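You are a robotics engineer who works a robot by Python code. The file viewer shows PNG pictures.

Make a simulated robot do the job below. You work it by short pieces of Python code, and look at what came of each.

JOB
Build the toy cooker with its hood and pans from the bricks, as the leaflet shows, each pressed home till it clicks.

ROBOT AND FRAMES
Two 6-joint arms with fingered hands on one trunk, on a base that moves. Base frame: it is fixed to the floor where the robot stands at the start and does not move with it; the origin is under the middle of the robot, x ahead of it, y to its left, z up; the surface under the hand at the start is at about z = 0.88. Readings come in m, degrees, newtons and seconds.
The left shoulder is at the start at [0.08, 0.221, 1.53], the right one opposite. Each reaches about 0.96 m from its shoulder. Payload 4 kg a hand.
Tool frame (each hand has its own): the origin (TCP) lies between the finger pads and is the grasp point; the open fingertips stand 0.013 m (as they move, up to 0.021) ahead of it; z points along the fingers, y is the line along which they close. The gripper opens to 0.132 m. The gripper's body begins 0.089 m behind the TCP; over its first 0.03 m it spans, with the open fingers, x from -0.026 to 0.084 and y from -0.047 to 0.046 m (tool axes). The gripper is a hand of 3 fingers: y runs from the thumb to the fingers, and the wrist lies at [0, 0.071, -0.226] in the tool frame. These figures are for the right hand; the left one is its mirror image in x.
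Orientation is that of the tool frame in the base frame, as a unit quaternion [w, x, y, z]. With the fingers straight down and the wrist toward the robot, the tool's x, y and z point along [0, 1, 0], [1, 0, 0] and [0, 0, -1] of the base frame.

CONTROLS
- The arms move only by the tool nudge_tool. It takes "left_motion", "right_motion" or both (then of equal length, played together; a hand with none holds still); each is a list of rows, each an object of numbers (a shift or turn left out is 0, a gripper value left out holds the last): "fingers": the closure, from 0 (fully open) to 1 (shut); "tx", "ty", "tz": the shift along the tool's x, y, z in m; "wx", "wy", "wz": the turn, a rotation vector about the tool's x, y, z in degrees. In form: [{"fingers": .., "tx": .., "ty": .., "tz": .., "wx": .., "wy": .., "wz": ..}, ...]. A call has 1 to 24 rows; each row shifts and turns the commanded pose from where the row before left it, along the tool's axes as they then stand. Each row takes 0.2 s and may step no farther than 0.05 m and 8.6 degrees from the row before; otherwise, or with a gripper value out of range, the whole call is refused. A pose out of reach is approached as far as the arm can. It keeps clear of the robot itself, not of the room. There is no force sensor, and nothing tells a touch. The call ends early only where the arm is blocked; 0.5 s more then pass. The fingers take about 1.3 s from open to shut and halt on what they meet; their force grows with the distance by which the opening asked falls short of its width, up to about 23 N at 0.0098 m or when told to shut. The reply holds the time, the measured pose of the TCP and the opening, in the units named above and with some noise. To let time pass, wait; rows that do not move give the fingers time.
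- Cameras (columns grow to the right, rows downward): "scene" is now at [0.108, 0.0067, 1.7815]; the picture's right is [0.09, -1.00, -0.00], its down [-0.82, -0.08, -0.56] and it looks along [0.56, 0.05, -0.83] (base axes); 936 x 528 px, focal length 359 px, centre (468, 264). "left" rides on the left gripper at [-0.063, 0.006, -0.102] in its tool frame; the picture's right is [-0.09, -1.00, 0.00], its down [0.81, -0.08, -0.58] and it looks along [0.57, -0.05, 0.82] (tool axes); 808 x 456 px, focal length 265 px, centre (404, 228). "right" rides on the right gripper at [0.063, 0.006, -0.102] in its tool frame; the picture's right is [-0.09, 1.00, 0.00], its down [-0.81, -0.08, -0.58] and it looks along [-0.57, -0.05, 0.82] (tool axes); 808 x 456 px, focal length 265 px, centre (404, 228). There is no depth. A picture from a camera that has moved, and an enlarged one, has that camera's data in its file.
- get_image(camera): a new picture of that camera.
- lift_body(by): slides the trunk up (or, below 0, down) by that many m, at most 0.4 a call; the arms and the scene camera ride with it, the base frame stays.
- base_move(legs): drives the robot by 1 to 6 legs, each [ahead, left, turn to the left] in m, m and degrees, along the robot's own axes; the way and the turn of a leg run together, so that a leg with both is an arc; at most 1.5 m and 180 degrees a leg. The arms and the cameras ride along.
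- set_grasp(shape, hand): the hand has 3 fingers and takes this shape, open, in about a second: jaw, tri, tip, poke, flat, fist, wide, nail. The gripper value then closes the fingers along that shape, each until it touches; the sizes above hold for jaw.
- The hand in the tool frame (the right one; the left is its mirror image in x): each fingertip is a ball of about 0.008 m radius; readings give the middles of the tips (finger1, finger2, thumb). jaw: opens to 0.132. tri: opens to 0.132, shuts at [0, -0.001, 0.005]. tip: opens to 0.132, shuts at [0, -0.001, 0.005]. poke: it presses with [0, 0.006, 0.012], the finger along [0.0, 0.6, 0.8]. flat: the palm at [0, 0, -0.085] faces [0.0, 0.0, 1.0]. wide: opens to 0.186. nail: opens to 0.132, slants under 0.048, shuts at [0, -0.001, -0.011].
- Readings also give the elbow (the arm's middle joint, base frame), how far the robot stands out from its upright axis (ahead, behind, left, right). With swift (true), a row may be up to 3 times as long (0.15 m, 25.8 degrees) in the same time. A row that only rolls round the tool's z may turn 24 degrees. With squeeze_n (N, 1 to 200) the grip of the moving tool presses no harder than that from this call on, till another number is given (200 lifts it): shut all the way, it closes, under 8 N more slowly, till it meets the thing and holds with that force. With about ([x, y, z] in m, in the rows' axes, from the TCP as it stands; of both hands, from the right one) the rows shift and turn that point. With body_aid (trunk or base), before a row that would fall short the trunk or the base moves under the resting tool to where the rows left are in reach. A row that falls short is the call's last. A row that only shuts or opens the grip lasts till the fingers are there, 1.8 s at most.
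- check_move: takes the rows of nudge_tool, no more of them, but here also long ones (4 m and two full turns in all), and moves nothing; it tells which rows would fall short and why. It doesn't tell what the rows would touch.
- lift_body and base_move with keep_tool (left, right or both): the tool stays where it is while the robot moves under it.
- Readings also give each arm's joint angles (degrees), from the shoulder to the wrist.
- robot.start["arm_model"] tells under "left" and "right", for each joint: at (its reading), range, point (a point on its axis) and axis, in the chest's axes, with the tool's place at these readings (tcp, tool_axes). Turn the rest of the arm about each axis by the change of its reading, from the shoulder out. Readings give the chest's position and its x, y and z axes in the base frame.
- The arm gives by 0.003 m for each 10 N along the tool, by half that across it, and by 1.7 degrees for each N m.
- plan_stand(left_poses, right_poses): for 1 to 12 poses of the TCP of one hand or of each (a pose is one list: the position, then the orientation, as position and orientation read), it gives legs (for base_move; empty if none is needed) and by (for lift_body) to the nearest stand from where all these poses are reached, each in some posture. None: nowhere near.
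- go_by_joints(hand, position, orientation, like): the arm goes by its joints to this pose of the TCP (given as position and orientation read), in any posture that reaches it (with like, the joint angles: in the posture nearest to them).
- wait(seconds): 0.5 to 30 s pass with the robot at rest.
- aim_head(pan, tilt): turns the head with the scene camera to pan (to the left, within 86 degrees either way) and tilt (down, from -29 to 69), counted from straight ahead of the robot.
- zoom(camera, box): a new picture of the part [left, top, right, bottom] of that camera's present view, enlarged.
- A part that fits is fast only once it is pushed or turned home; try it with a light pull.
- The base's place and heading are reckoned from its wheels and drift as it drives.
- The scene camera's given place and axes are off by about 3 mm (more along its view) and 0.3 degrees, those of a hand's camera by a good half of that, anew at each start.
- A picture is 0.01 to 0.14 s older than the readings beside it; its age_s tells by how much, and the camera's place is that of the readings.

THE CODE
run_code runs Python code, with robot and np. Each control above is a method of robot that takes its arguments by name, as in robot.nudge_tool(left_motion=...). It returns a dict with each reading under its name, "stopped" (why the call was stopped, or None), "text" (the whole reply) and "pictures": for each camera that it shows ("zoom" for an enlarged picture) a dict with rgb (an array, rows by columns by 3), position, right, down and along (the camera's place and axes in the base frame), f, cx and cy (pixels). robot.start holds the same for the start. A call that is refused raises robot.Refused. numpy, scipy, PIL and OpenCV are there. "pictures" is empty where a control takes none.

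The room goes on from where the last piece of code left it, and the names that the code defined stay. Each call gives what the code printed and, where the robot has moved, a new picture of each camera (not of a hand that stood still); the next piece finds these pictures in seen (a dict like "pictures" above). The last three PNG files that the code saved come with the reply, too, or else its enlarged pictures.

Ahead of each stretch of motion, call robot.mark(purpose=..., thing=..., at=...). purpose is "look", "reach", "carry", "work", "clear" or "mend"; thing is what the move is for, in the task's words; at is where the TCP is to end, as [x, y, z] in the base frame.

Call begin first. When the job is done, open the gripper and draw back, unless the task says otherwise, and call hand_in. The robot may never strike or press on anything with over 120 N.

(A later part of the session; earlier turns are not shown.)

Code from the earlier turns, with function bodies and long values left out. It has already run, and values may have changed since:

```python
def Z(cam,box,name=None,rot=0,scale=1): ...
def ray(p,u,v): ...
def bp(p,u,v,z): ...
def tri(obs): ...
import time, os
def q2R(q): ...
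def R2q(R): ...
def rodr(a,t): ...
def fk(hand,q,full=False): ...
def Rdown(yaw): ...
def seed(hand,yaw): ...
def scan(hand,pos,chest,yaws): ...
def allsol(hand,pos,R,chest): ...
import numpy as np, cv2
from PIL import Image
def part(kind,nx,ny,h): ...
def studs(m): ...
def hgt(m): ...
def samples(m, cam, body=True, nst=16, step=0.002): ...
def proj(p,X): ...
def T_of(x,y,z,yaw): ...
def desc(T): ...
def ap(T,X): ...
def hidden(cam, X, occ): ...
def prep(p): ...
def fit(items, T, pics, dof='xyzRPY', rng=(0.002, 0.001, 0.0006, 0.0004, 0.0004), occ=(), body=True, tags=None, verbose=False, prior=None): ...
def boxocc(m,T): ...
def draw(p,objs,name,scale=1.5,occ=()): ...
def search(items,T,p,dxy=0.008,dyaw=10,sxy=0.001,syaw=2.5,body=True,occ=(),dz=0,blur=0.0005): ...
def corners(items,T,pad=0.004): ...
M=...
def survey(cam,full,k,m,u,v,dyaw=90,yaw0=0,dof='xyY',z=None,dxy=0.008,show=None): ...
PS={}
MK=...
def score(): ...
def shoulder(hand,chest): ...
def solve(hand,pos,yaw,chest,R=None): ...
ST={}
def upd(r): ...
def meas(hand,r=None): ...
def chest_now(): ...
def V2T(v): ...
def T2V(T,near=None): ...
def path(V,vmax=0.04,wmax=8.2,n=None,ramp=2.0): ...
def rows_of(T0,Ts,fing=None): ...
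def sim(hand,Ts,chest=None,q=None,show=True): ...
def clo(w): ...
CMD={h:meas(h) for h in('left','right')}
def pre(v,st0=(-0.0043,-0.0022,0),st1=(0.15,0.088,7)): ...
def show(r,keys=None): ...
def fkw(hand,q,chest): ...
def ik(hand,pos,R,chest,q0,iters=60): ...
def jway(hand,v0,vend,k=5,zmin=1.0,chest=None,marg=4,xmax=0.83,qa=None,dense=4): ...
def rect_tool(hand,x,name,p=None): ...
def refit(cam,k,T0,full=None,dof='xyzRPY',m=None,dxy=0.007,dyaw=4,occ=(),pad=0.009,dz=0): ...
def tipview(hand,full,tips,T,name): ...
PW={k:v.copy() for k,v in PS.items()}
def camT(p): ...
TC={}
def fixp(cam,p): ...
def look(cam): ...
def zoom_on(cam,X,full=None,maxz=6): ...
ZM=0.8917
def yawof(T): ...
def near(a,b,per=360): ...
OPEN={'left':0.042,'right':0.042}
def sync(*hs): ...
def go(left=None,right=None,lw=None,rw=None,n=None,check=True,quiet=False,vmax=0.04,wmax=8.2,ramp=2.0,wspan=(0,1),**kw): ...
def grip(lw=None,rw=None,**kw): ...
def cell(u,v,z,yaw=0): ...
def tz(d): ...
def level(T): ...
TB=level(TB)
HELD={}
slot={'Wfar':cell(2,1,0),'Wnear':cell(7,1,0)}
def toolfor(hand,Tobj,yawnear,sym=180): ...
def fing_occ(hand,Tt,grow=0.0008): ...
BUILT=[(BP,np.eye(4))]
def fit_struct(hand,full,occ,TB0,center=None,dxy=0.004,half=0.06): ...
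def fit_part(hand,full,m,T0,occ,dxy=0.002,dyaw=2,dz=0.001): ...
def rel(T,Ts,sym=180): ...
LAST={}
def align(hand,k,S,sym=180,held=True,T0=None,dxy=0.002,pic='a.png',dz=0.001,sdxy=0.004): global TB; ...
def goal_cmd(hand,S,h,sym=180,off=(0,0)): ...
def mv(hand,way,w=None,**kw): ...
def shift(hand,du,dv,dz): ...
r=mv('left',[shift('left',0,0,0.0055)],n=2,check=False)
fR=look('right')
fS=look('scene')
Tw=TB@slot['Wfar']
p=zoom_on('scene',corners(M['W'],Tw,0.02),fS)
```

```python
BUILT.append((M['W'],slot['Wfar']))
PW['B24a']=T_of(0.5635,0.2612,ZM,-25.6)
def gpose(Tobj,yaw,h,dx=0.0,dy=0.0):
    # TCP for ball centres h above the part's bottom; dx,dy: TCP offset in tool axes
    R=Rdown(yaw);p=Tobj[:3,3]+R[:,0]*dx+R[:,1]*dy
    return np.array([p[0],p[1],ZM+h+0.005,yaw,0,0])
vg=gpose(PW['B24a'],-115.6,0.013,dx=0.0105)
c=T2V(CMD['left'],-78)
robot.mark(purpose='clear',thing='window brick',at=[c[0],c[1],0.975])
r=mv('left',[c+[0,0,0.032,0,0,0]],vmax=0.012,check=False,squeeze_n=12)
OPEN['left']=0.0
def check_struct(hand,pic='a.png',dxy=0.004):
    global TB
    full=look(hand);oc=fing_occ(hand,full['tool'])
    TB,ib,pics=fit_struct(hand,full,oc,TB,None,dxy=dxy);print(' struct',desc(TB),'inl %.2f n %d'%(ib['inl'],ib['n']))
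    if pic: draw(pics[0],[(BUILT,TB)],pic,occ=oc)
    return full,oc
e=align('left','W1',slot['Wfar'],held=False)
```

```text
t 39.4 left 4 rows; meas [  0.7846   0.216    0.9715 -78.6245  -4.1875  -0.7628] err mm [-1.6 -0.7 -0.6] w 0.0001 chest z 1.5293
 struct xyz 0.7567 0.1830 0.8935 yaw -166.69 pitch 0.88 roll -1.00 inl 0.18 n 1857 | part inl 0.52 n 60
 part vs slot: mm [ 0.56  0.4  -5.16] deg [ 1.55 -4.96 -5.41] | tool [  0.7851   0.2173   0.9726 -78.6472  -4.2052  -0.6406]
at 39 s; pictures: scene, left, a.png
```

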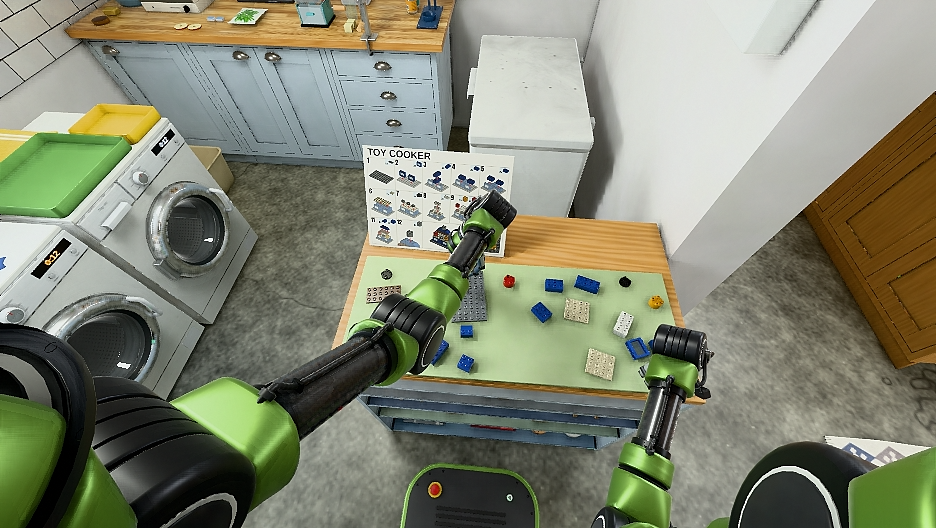

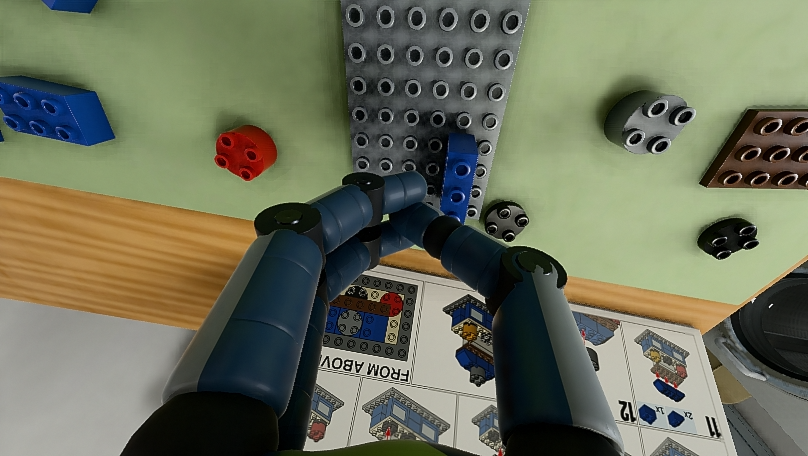

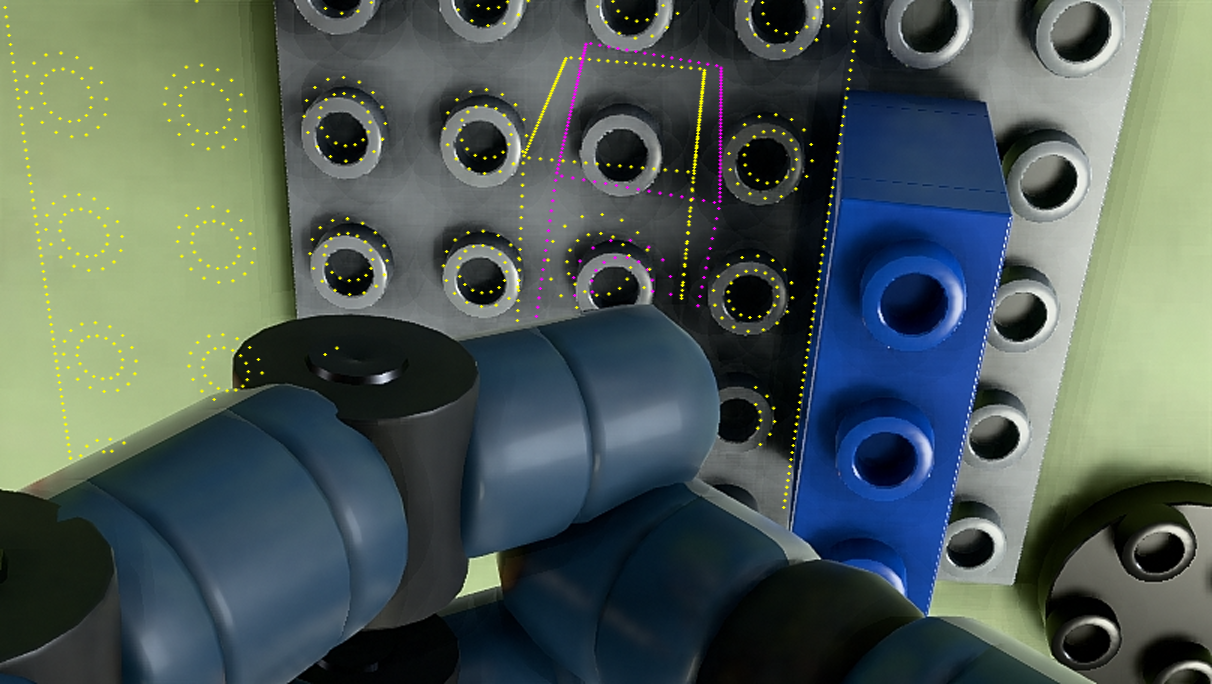

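```python
print(ST['left_fingertips'])
full=look('left');oc=fing_occ('left',full['tool'])
T0=T_of(0.746,0.2165,ZM,-168.3)
p=zoom_on('left',corners(BUILT,T0,0.012),full)
T,s_=search(BUILT,T0,p,dxy=0.007,dyaw=8,sxy=0.001,syaw=1,occ=oc)
TB,info=fit(BUILT,T,[p],occ=oc);print(desc(TB),info,s_)
draw(p,[(BUILT,TB)],'b.png',occ=oc)
BUILT.pop()
e=align('left','W1',slot['Wfar'],held=False)
BUILT.append((M['W'],slot['Wfar']))
for k in ('K1','G','R','K2'):
    print('was',desc(PW[k]));PW[k],p=refit('left',k,PW[k],full,dof='xyzY',occ=oc,dxy=0.008,dyaw=10)
```

```text
[[-0.0119, -0.0009, 0.0015], [0.0124, -0.0013, 0.0017], [-0.0004, -0.002, -0.001]]
xyz 0.7511 0.2132 0.8927 yaw -165.49 pitch 0.15 roll 0.02 {'n': 1407, 'inl': 0.8315565031982942, 'rms': 0.05689991334750201} 0.3813376354927426
 struct xyz 0.7511 0.2132 0.8927 yaw -165.50 pitch 0.18 roll -0.00 inl 0.93 n 1638 | part inl 0.64 n 180
 part vs slot: mm [0.26 3.48 1.85] deg [ 0.08  0.44 -0.64] | tool [  0.7851   0.2173   0.9726 -78.6472  -4.2052  -0.6406]
was xyz 0.8041 0.2860 0.8915 yaw -2.86 pitch 0.00 roll 0.00
left K1 xyz 0.8100 0.2958 0.8893 yaw -8.15 pitch 0.00 roll 0.00 {'n': 186, 'inl': 0.301, 'rms': 0.06} 0.23
was xyz 0.7117 0.3386 0.8915 yaw 2.61 pitch 0.00 roll 0.00
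left G xyz 0.7197 0.3366 0.8915 yaw -1.83 pitch 0.00 roll 0.00 {'n': 202, 'inl': 0.287, 'rms': 0.065} 0.19
was xyz 0.8071 0.1064 0.8911 yaw -16.46 pitch 0.00 roll 0.00
left R xyz 0.8187 0.1029 0.8861 yaw -20.39 pitch 0.00 roll 0.00 {'n': 200, 'inl': 0.37, 'rms': 0.068} 0.33
was xyz 0.7608 0.4607 0.8915 yaw -32.20 pitch 0.00 roll 0.00
left K2 xyz 0.7684 0.4506 0.8934 yaw -37.53 pitch 0.00 roll 0.00 {'n': 186, 'inl': 0.317, 'rms': 0.054} 0.22
at 39 s; pictures: b.png, a.png
```

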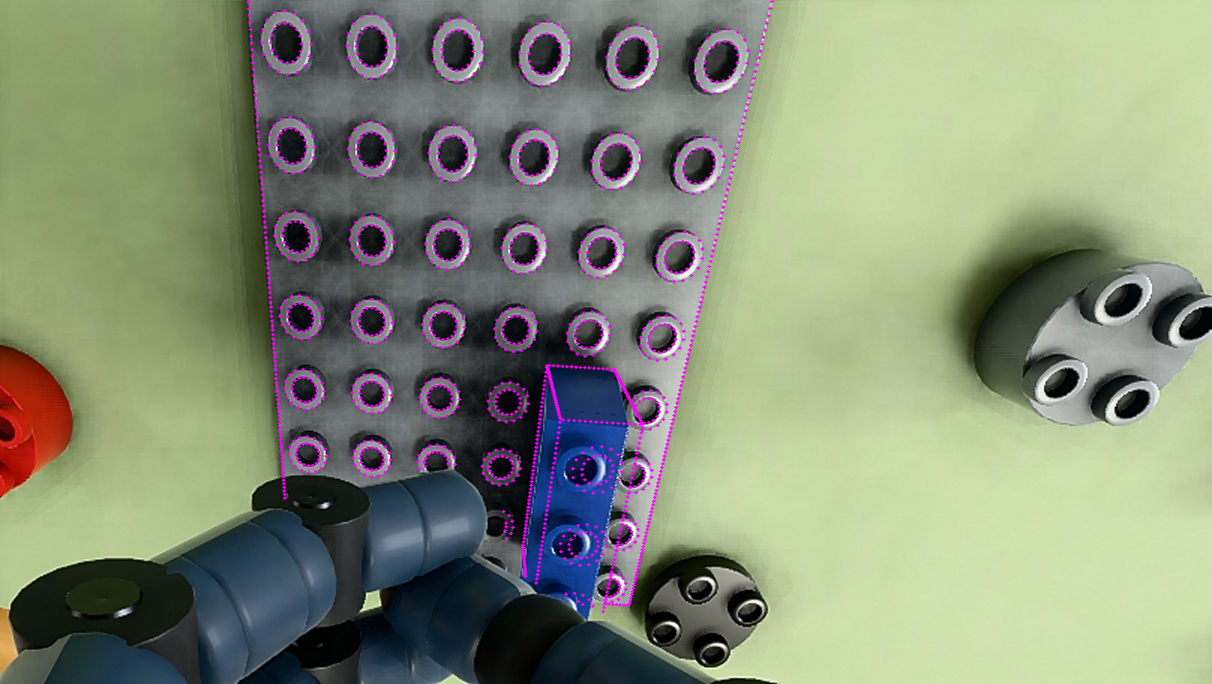

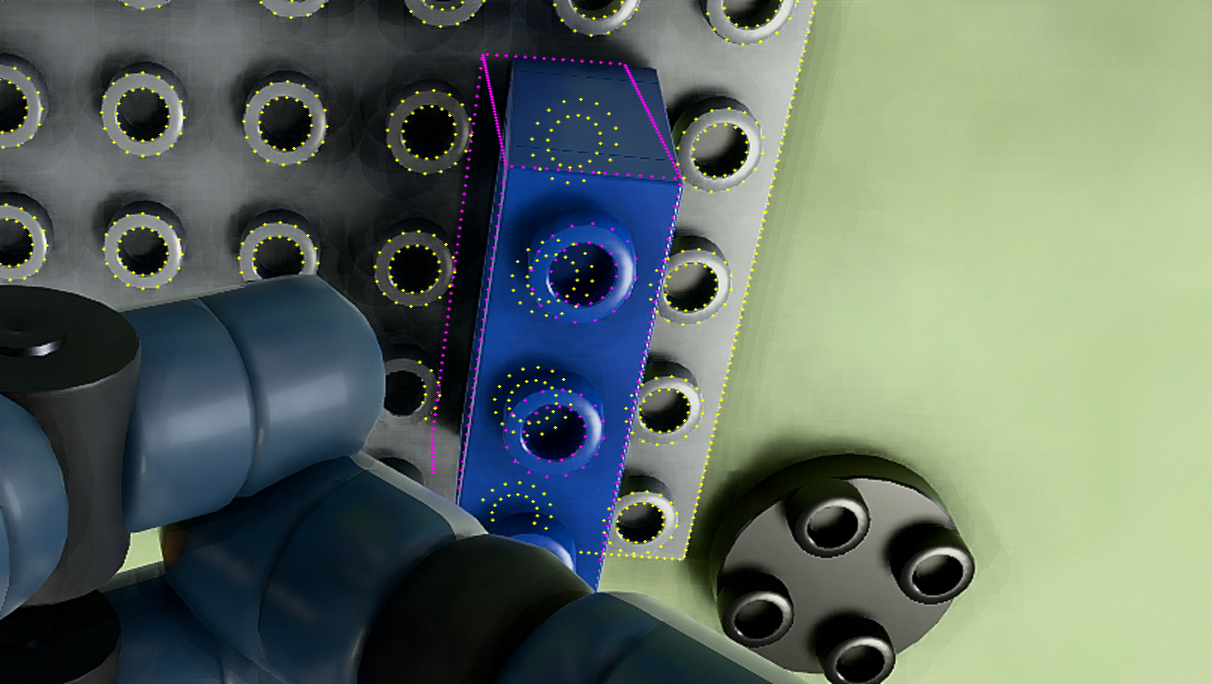

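```python
full=look('left');oc=fing_occ('left',full['tool'])
BUILT.pop()
Tw=TB@slot['Wfar']@T_of(0,0,0.0007,0);Rr=np.eye(4);Rr[:3,:3]=rodr([1,0,0],np.radians(-5))
e=align('left','W1',slot['Wfar'],held=False,T0=Tw@Rr,dxy=0.001)
for k,nm in (('R','b.png'),('K1','c.png')):
    T0=PS[k].copy();T0[:2,3]+=[0.003,0]
    PW[k],p=refit('left',k,T0,full,dof='xyzY',dxy=0.012,dyaw=12);draw(p,[(M[MK[k]],PW[k])],nm,1)
```

```text
struct xyz 0.7511 0.2132 0.8927 yaw -165.50 pitch 0.18 roll 0.00 inl 0.93 n 1750 | part inl 0.77 n 183
 part vs slot: mm [-0.02  0.03  1.06] deg [-4.8   0.29 -0.44] | tool [  0.7851   0.2173   0.9726 -78.6472  -4.2052  -0.6406]
left R xyz 0.8162 0.1063 0.8918 yaw -15.98 pitch 0.00 roll 0.00 {'n': 199, 'inl': 0.864, 'rms': 0.05} 0.56
left K1 xyz 0.8124 0.2981 0.8912 yaw -13.54 pitch 0.00 roll 0.00 {'n': 186, 'inl': 0.301, 'rms': 0.053} 0.31
at 39 s; pictures: a.png, b.png, c.png
```

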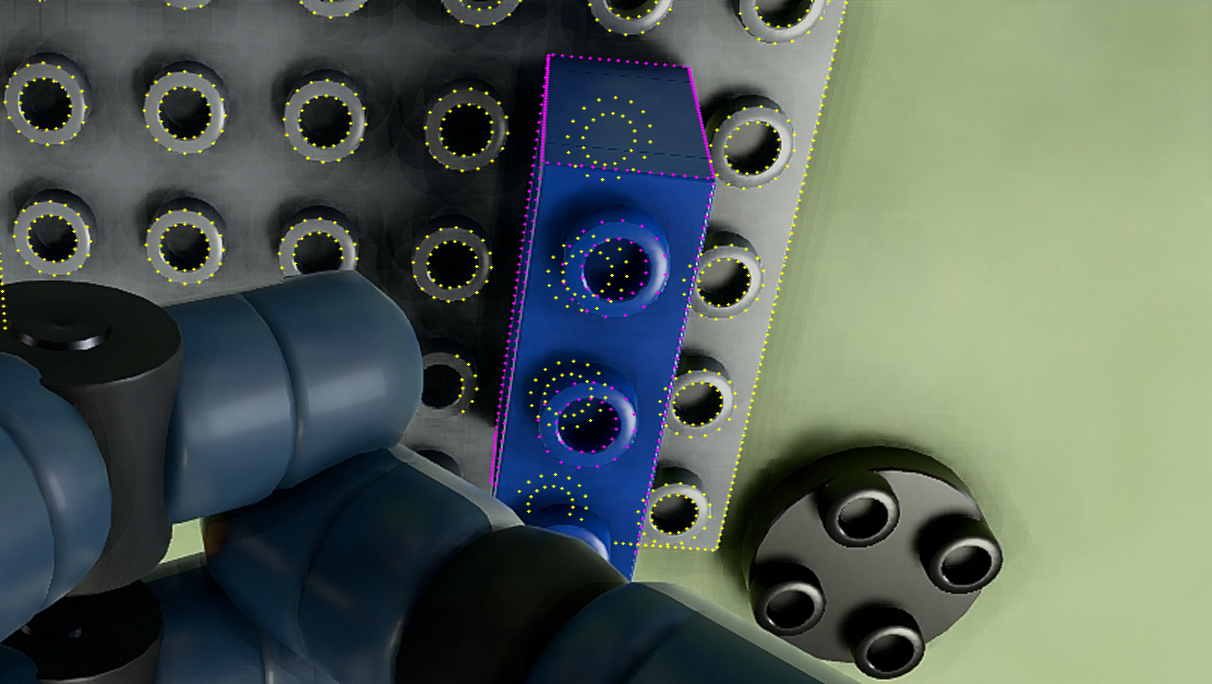

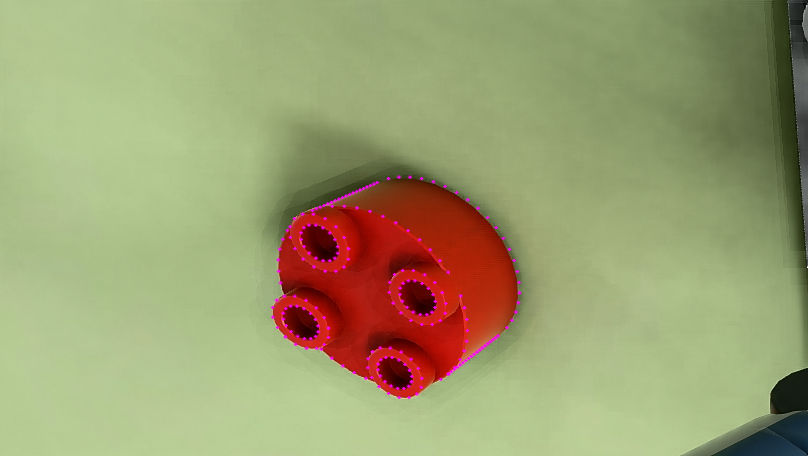

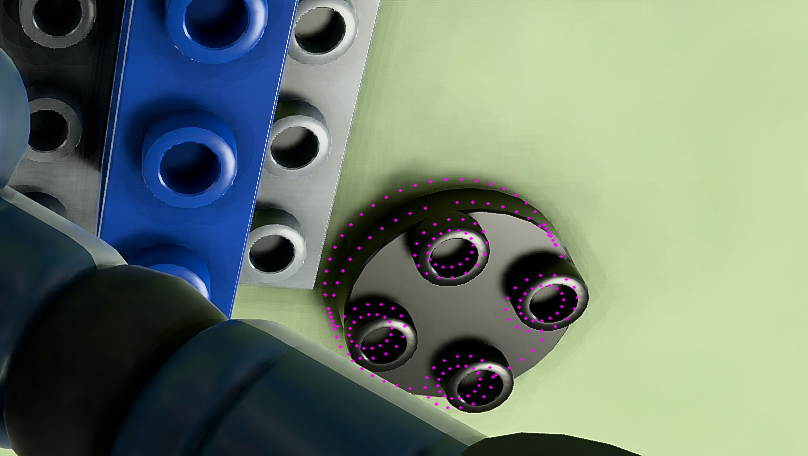

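```python
print(ST['robot x, y, heading'],ST['chest position'],ST['chest axes'])
fS=look('scene');fR=look('right')
print(fS['position'],fS['along'])
for k in ('T1','T2','B24b','Br','Wh2'):
    T,p=refit('scene',k,PS[k],fS,dof='xyY',dxy=0.013,dyaw=2,pad=0.016);print('   diff',((T-PS[k])[:2,3]*1000).round(1),round(yawof(T)-yawof(PS[k]),2))
for k in ('Wh1',):
    T,p=refit('right',k,PW[k],fR,dof='xyzY',dxy=0.013,dyaw=2,pad=0.016);print('   diff',((T-PW[k])[:3,3]*1000).round(1))
import glob
fs=sorted(glob.glob('*scene*.png'));print(fs)
```

```text
[0.1602, 0.0862, 6.6] [0.1629, 0.0888, 1.5293] [[0.9932, 0.1167, -0.0026], [-0.1167, 0.9932, 0.0008], [0.0026, -0.0005, 1.0]]
[0.2646 0.1073 1.7816] [ 0.5497  0.117  -0.8271]
scene T1 xyz 0.7640 -0.0913 0.8902 yaw -2.34 pitch 0.00 roll 0.00 {'n': 707, 'inl': 0.694, 'rms': 0.058} 0.65
   diff [11.5 -4.5] 0.32
scene T2 xyz 0.6248 -0.1547 0.8905 yaw -8.99 pitch 0.00 roll 0.00 {'n': 707, 'inl': 0.775, 'rms': 0.058} 0.64
   diff [11.3 -5.5] 0.31
scene B24b xyz 0.8510 -0.1151 0.8897 yaw 78.44 pitch 0.00 roll 0.00 {'n': 413, 'inl': 0.799, 'rms': 0.06} 0.75
   diff [12.2 -4.3] 0.31
scene Br xyz 0.7058 0.4455 0.8875 yaw -72.41 pitch 0.00 roll 0.00 {'n': 795, 'inl': 0.54, 'rms': 0.071} 0.53
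   diff [ 9.4 -2.5] 0.39
scene Wh2 xyz 0.5933 0.3597 0.8854 yaw -59.64 pitch 0.00 roll 0.00 {'n': 421, 'inl': 0.124, 'rms': 0.077} 0.02
   diff [14.7 -3.3] 1.69
right Wh1 xyz 0.7456 -0.2102 0.8917 yaw -20.61 pitch 0.00 roll 0.00 {'n': 396, 'inl': 0.758, 'rms': 0.053} 0.43
   diff [11.  -5.7  1.2]
[]
at 39 s; pictures: 200_zoom.png, 201_zoom.png, 202_zoom.png
```

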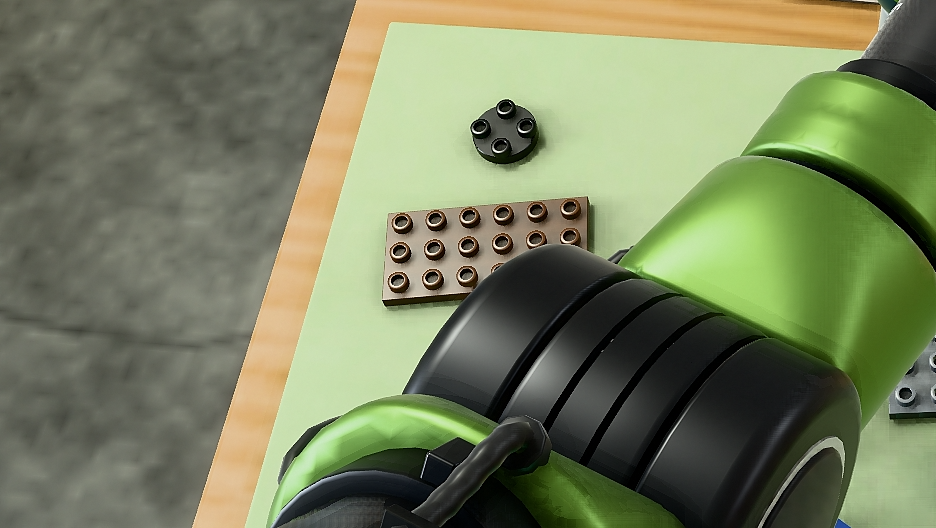

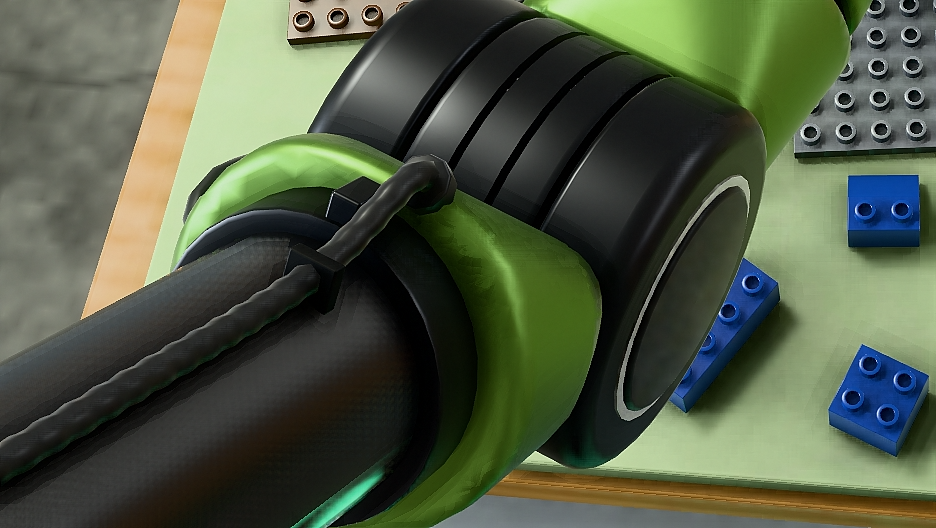

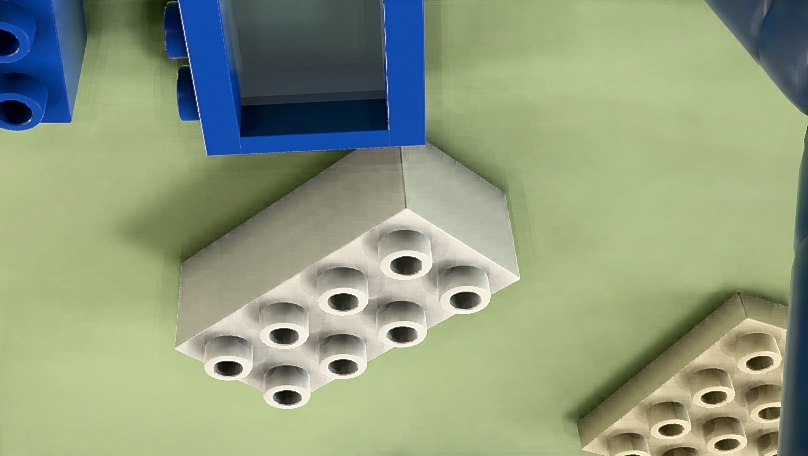

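```python
print(os.getcwd(),sorted(os.listdir('.'))[-30:])
p0=robot.start['pictures']['scene']
def ortho(p,z,x0,x1,y0,y1,res=0.0012):
    xs=np.arange(x1,x0,-res);ys=np.arange(y1,y0,-res);Y,X=np.meshgrid(ys,xs)
    U=(proj(p,np.c_[X.ravel(),Y.ravel(),np.full(X.size,z)])-0.5).astype(np.float32).reshape(*X.shape,2)
    return cv2.remap(p['rgb'],U[...,0],U[...,1],cv2.INTER_CUBIC)
a=ortho(p0,0.886,0.42,1.15,-0.45,0.65);b=ortho(fS,0.886,0.42,1.15,-0.45,0.65)
g=np.stack([a.mean(2),b.mean(2),b.mean(2)],2).astype(np.uint8)
Image.fromarray(g).resize((g.shape[1]*2,g.shape[0]*2),Image.BICUBIC).save('a.png')
```

```text
/workdir/runs/start0 ['.link', '.mark', '.new', '.shown', 'B23c.png', 'W2.png', 'Wh1.png', 'a.png', 'b.png', 'c.png', 'leaf.png', 'mot.py', 'mot2.py', 'mot3.py', 'now.json', 'pics', 'printed.txt', 'tl.png', 'tr.png', 'vis.py', 'vis2.py']
at 39 s; pictures: a.png
```

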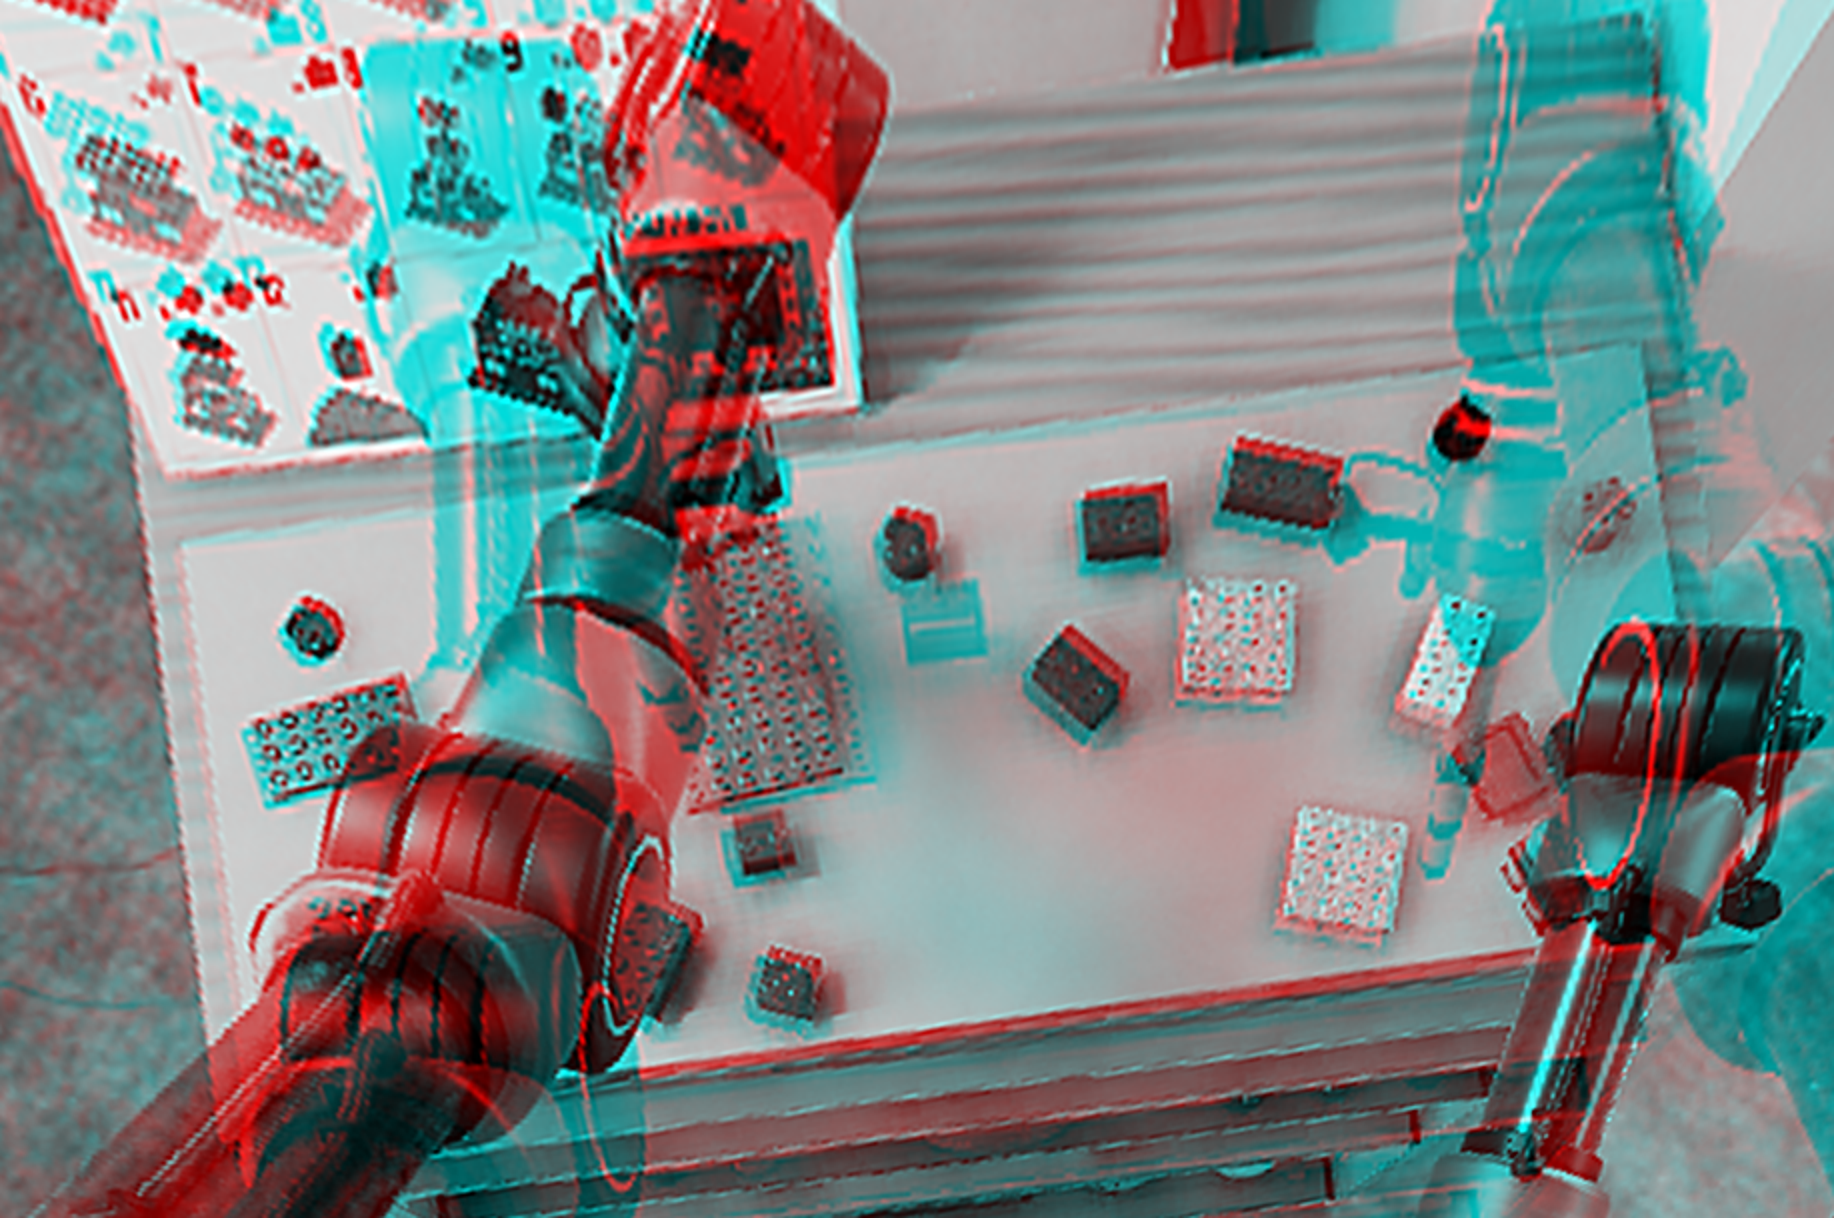

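```python
def mat_shift(dx,dy,dyaw,c=(0.72,-0.1)):
    return T_of(c[0]+dx,c[1]+dy,0,dyaw)@T_of(-c[0],-c[1],0,0)
MS=mat_shift(0.0128,-0.0042,0.31)
for k in PS:
    PW[k]=MS@PS[k];PW[k][2,3]=ZM
Ts=TB@slot['Wfar'];yw=near(yawof(Ts)+90,-78,180)
top=ap(Ts,[0,0.0012,0.0384])[0]
Tt=LAST['Tt'];off=(CMD['left']-Tt)[:3,3];print(off)
vg=np.r_[top+off+[0,0,0.0018],yw,0,0];print(vg)
robot.mark(purpose='mend',thing='window brick',at=list(vg[:3]))
r=mv('left',[vg+[0,0,0.026,0,0,0],vg+[0,0,0.012,0,0,0],vg],w=0.034,vmax=0.009,wspan=(0,0.4),check=True)
e=align('left','W1',slot['Wfar'],held=False,T0=LAST['T'],dxy=0.001)
print(desc(np.linalg.inv(LAST['Tt'])@LAST['T']),ST['left_fingertips'])
```

```text
[ 0.00103074 -0.00056029 -0.00047109]
[  0.78501195   0.24471981   0.93816175 -75.49662674   0.           0.        ]
 t 41.5 left 8 rows; meas [  0.7848   0.2444   0.938  -75.6362  -0.1424   0.2131] err mm [-0.2 -0.3 -0.2] w 0.0337 chest z 1.5293
 struct xyz 0.7513 0.2144 0.8919 yaw -165.62 pitch 0.09 roll -0.06 inl 0.89 n 1526 | part inl 0.89 n 198
 part vs slot: mm [-0.14  0.04  0.61] deg [-4.37  0.27 -0.6 ] | tool [  0.7854   0.2473   0.9388 -75.6639  -0.1388   0.2489]
xyz -0.0009 -0.0006 0.0406 yaw -179.43 pitch -0.61 roll 175.49 [[-0.0118, 0.0248, 0.0046], [0.0123, 0.025, 0.005], [0.0001, -0.0258, 0.004]]
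at 41 s; pictures: scene, left, a.png
```

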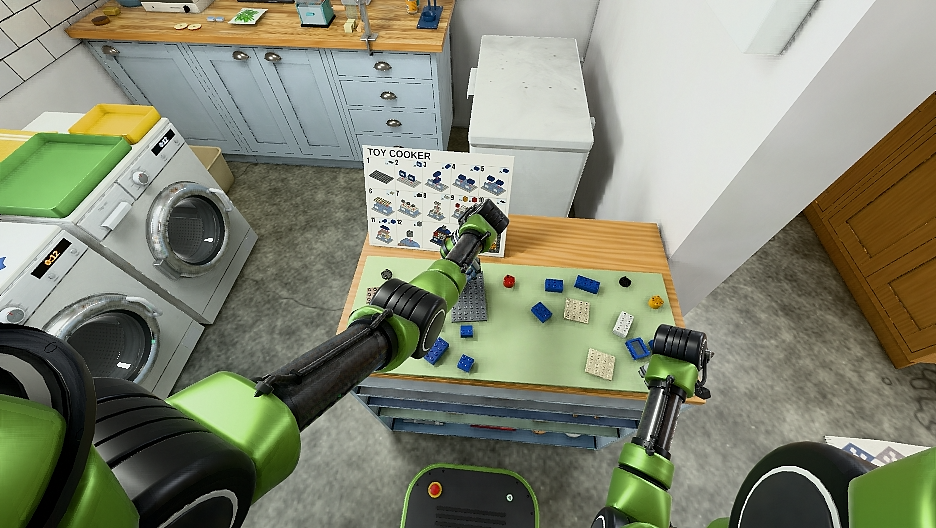

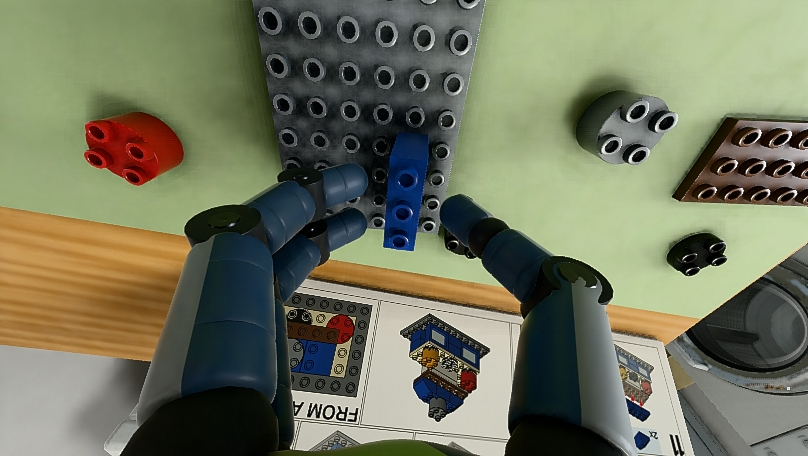

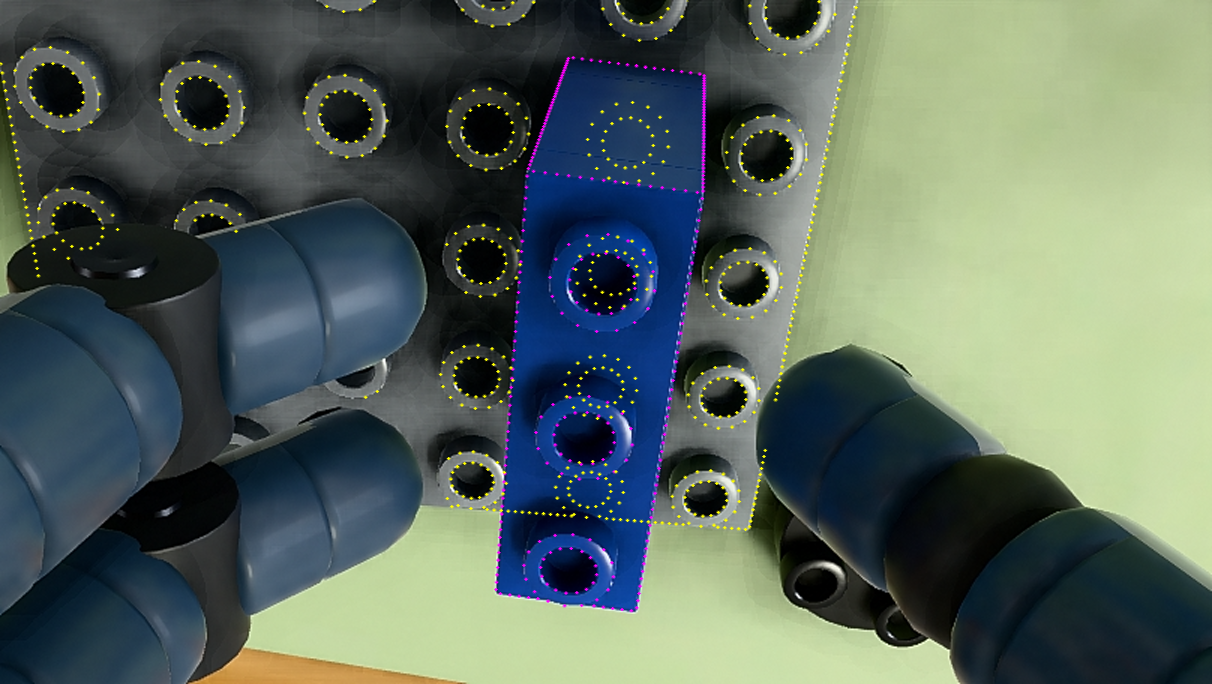

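```python
def close_to(hand,w,steps=3,**kw):
    ws=np.linspace(OPEN[hand],w,steps+1)[1:]
    r=upd(robot.nudge_tool(**{hand+'_motion':[{'fingers':clo(x)} for x in ws]},**kw));OPEN[hand]=w
    t=np.array(r[hand+'_fingertips']);print(' t',r['clock'],'w',r[hand+'_grip_width'],'tips',t.tolist(),'gap %.4f'%((t[0,1]+t[1,1])/2-t[2,1]-0.017),r['stopped']);return r
HELD['left']=np.linalg.inv(LAST['Tt'])@LAST['T']
r=close_to('left',0.0125,2,squeeze_n=200)
e=align('left','W1',slot['Wfar'])
print(desc(HELD['left']))
```

```text
t 43.3 w 0.0135 tips [[-0.0119, 0.0132, 0.0044], [0.0115, 0.0131, 0.0044], [-0.0009, -0.0113, 0.0017]] gap 0.0074 None
 in-hand change [-0.44  3.31 -3.58  4.52 -0.09 -0.79]
 struct xyz 0.7520 0.2111 0.8925 yaw -166.65 pitch 0.18 roll -0.13 inl 0.91 n 1328 | part inl 0.90 n 162
 part vs slot: mm [-0.13  0.16 -0.02] deg [ 0.17  0.2  -0.31] | tool [  0.7854   0.246    0.9427 -75.5981  -0.0621   0.0867]
xyz -0.0005 0.0024 0.0444 yaw -178.64 pitch -0.48 roll -180.00
at 44 s; pictures: scene, left, a.png
```

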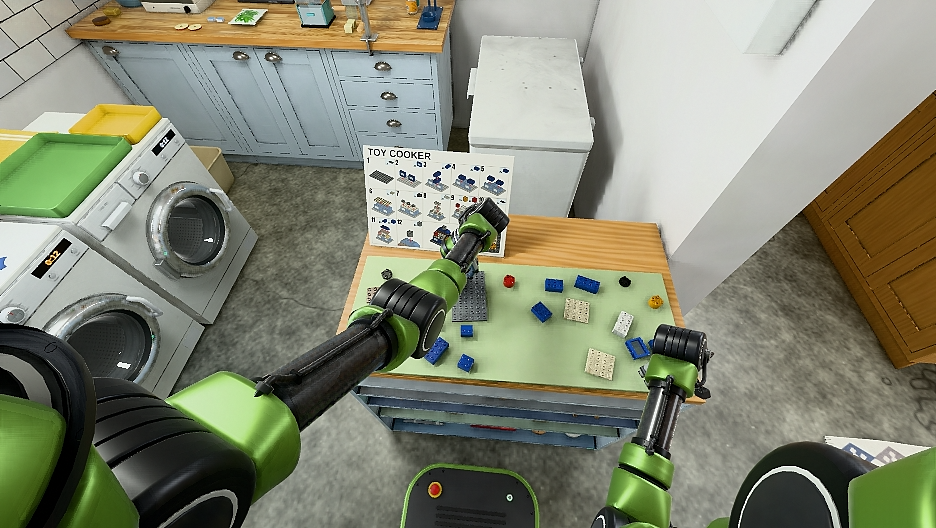

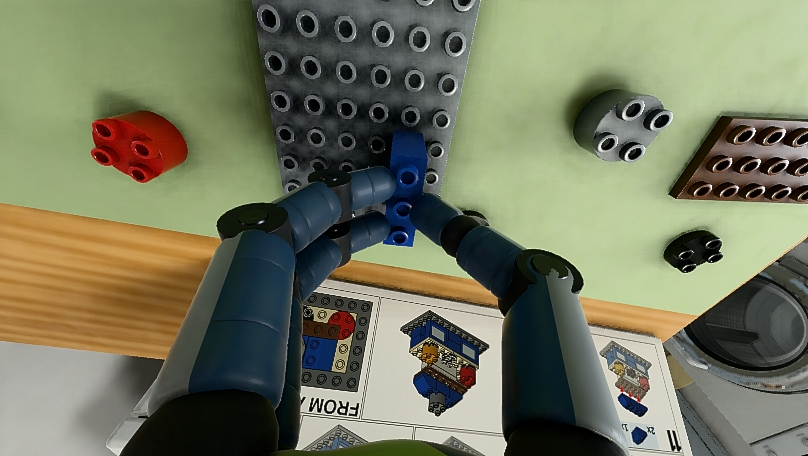

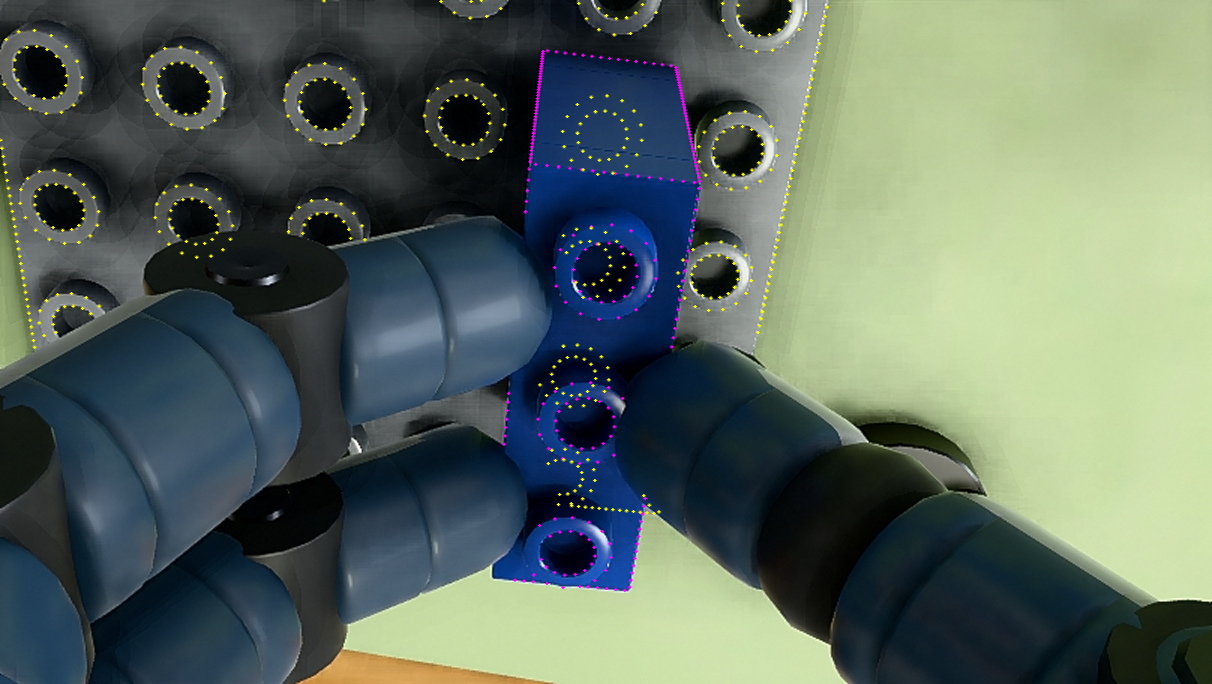

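```python
robot.mark(purpose='clear',thing='window brick',at=[0.785,0.245,0.944])
r=mv('left',[shift('left',0,0,0.004)],w=0.034,n=2,check=False,wspan=(0,0.5))
e=align('left','W1',slot['Wfar'],held=False,dxy=0.001,sdxy=0.006)
print(desc(np.linalg.inv(LAST['Tt'])@LAST['T']),ST['left_fingertips'])
full=LAST['full']
Image.fromarray(tipview('left',full,ST['left_fingertips'],full['tool'],'')).save('b.png')
```

```text
t 44.6 left 2 rows; meas [  0.7833   0.2449   0.9414 -75.6362  -0.1424   0.2131] err mm [-1.7  0.2 -0.8] w 0.0328 chest z 1.5313
 struct xyz 0.7512 0.2106 0.8908 yaw -166.81 pitch 0.16 roll -0.19 inl 0.92 n 1511 | part inl 0.90 n 198
 part vs slot: mm [-0.05  0.2   0.08] deg [ 0.28  0.21 -0.35] | tool [  0.7834   0.2456   0.9412 -75.7013  -0.0279   0.2376]
xyz 0.0008 0.0029 0.0445 yaw -178.54 pitch -0.60 roll -179.89 [[-0.0117, 0.025, 0.0049], [0.0122, 0.0235, 0.005], [0.0003, -0.0258, 0.0056]]
at 45 s; pictures: scene, left, a.png, b.png
```

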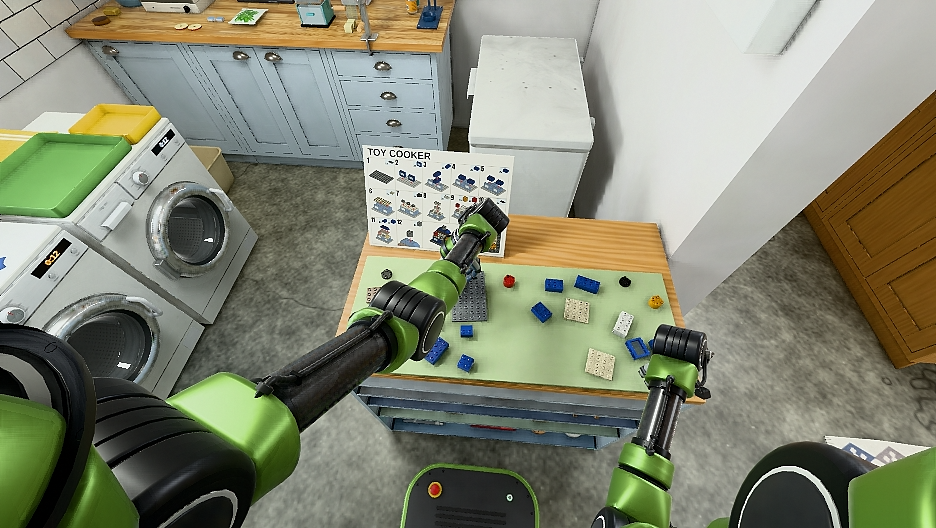

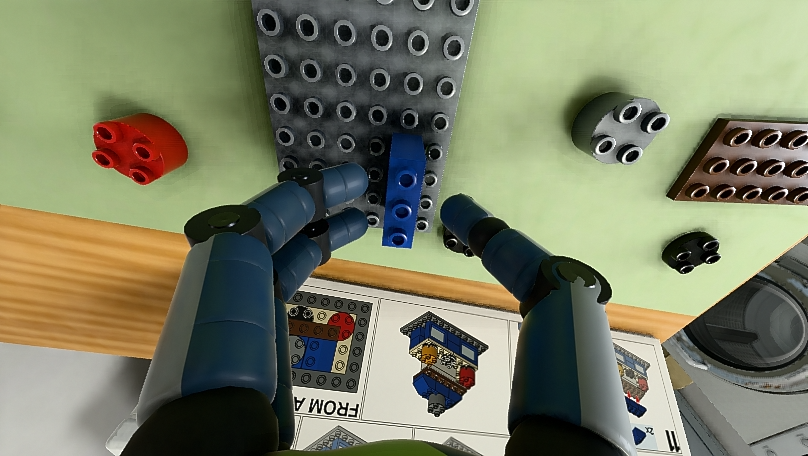

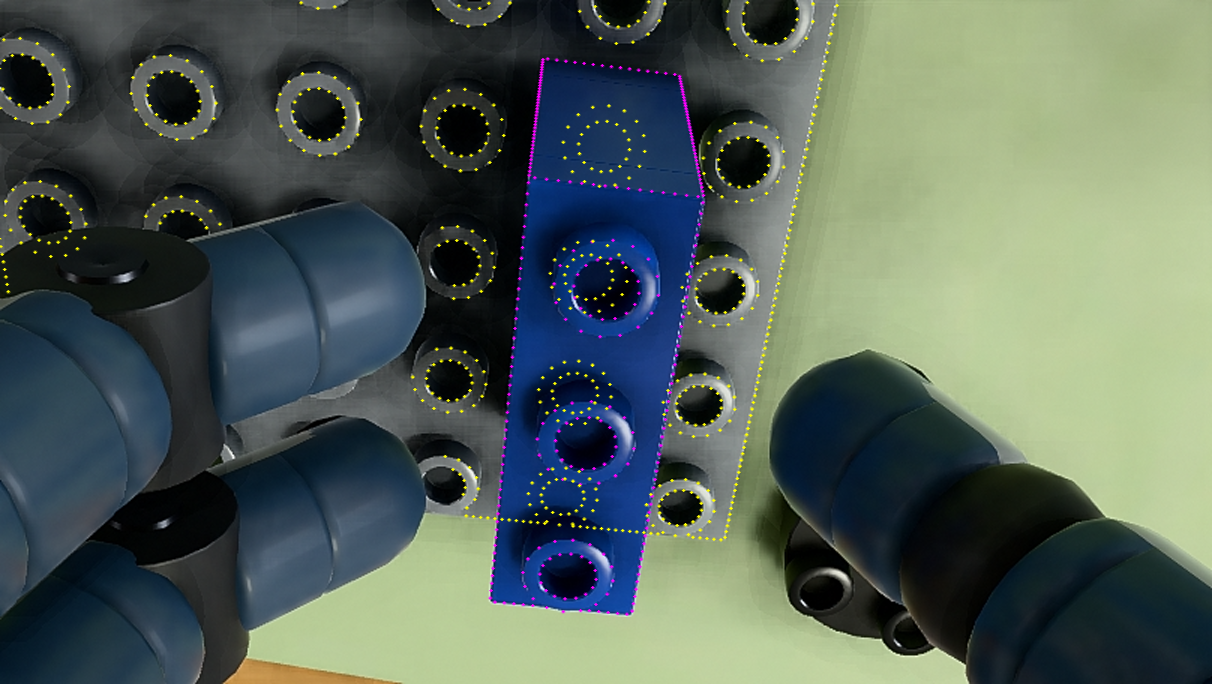

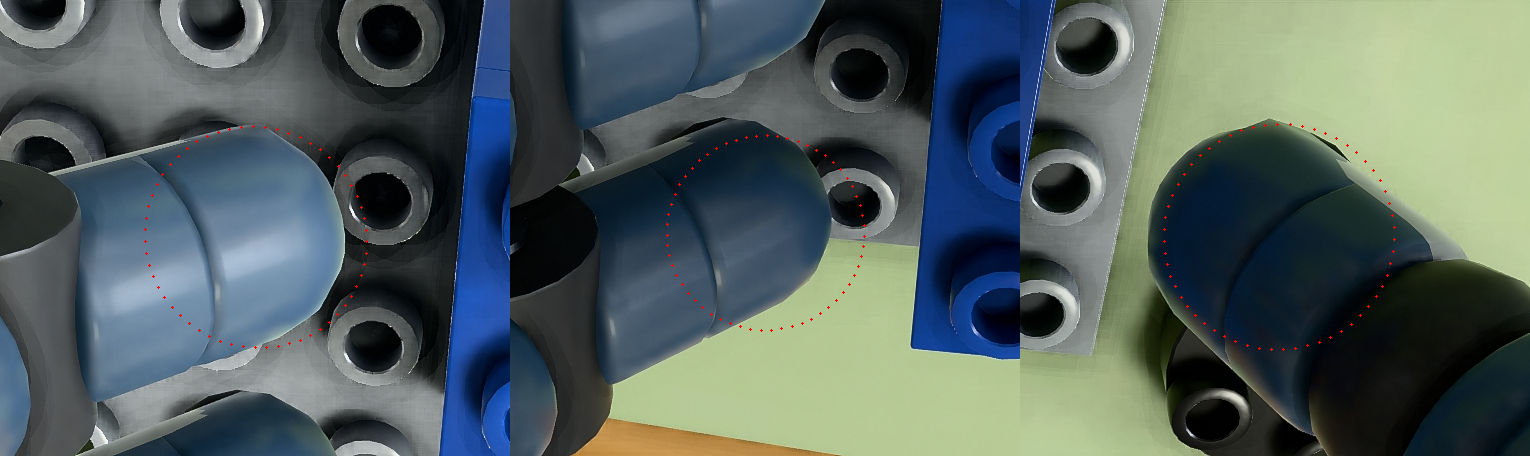

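```python
BUILT.append((M['W'],slot['Wfar']))
print(TC['left'][:3,3],TC['right'][:3,3])
TC['left'][:3,3]=[-0.063,0.006,-0.102];TC['right'][:3,3]=[0.063,0.006,-0.102]
DC={'left':np.array([0.0,0.0003,0.0007]),'right':np.array([0.0008,-0.0015,-0.001])}
ims=[]
for h in ('left','right'):
    full=look(h);w=ST[h+'_grip_width']
    tips=[[-0.012 if h=='left' else 0.012,w/2+0.008,0.005],[0.012 if h=='left' else -0.012,w/2+0.008,0.005],[0,-w/2-0.009,0.004]]
    ims.append(tipview(h,full,tips,full['tool'],''))
Image.fromarray(np.vstack(ims)).save('b.png')
```

```text
[-0.06394915  0.00713439 -0.10212083] [ 0.0625033   0.00577847 -0.10214956]
at 45 s; pictures: b.png
```

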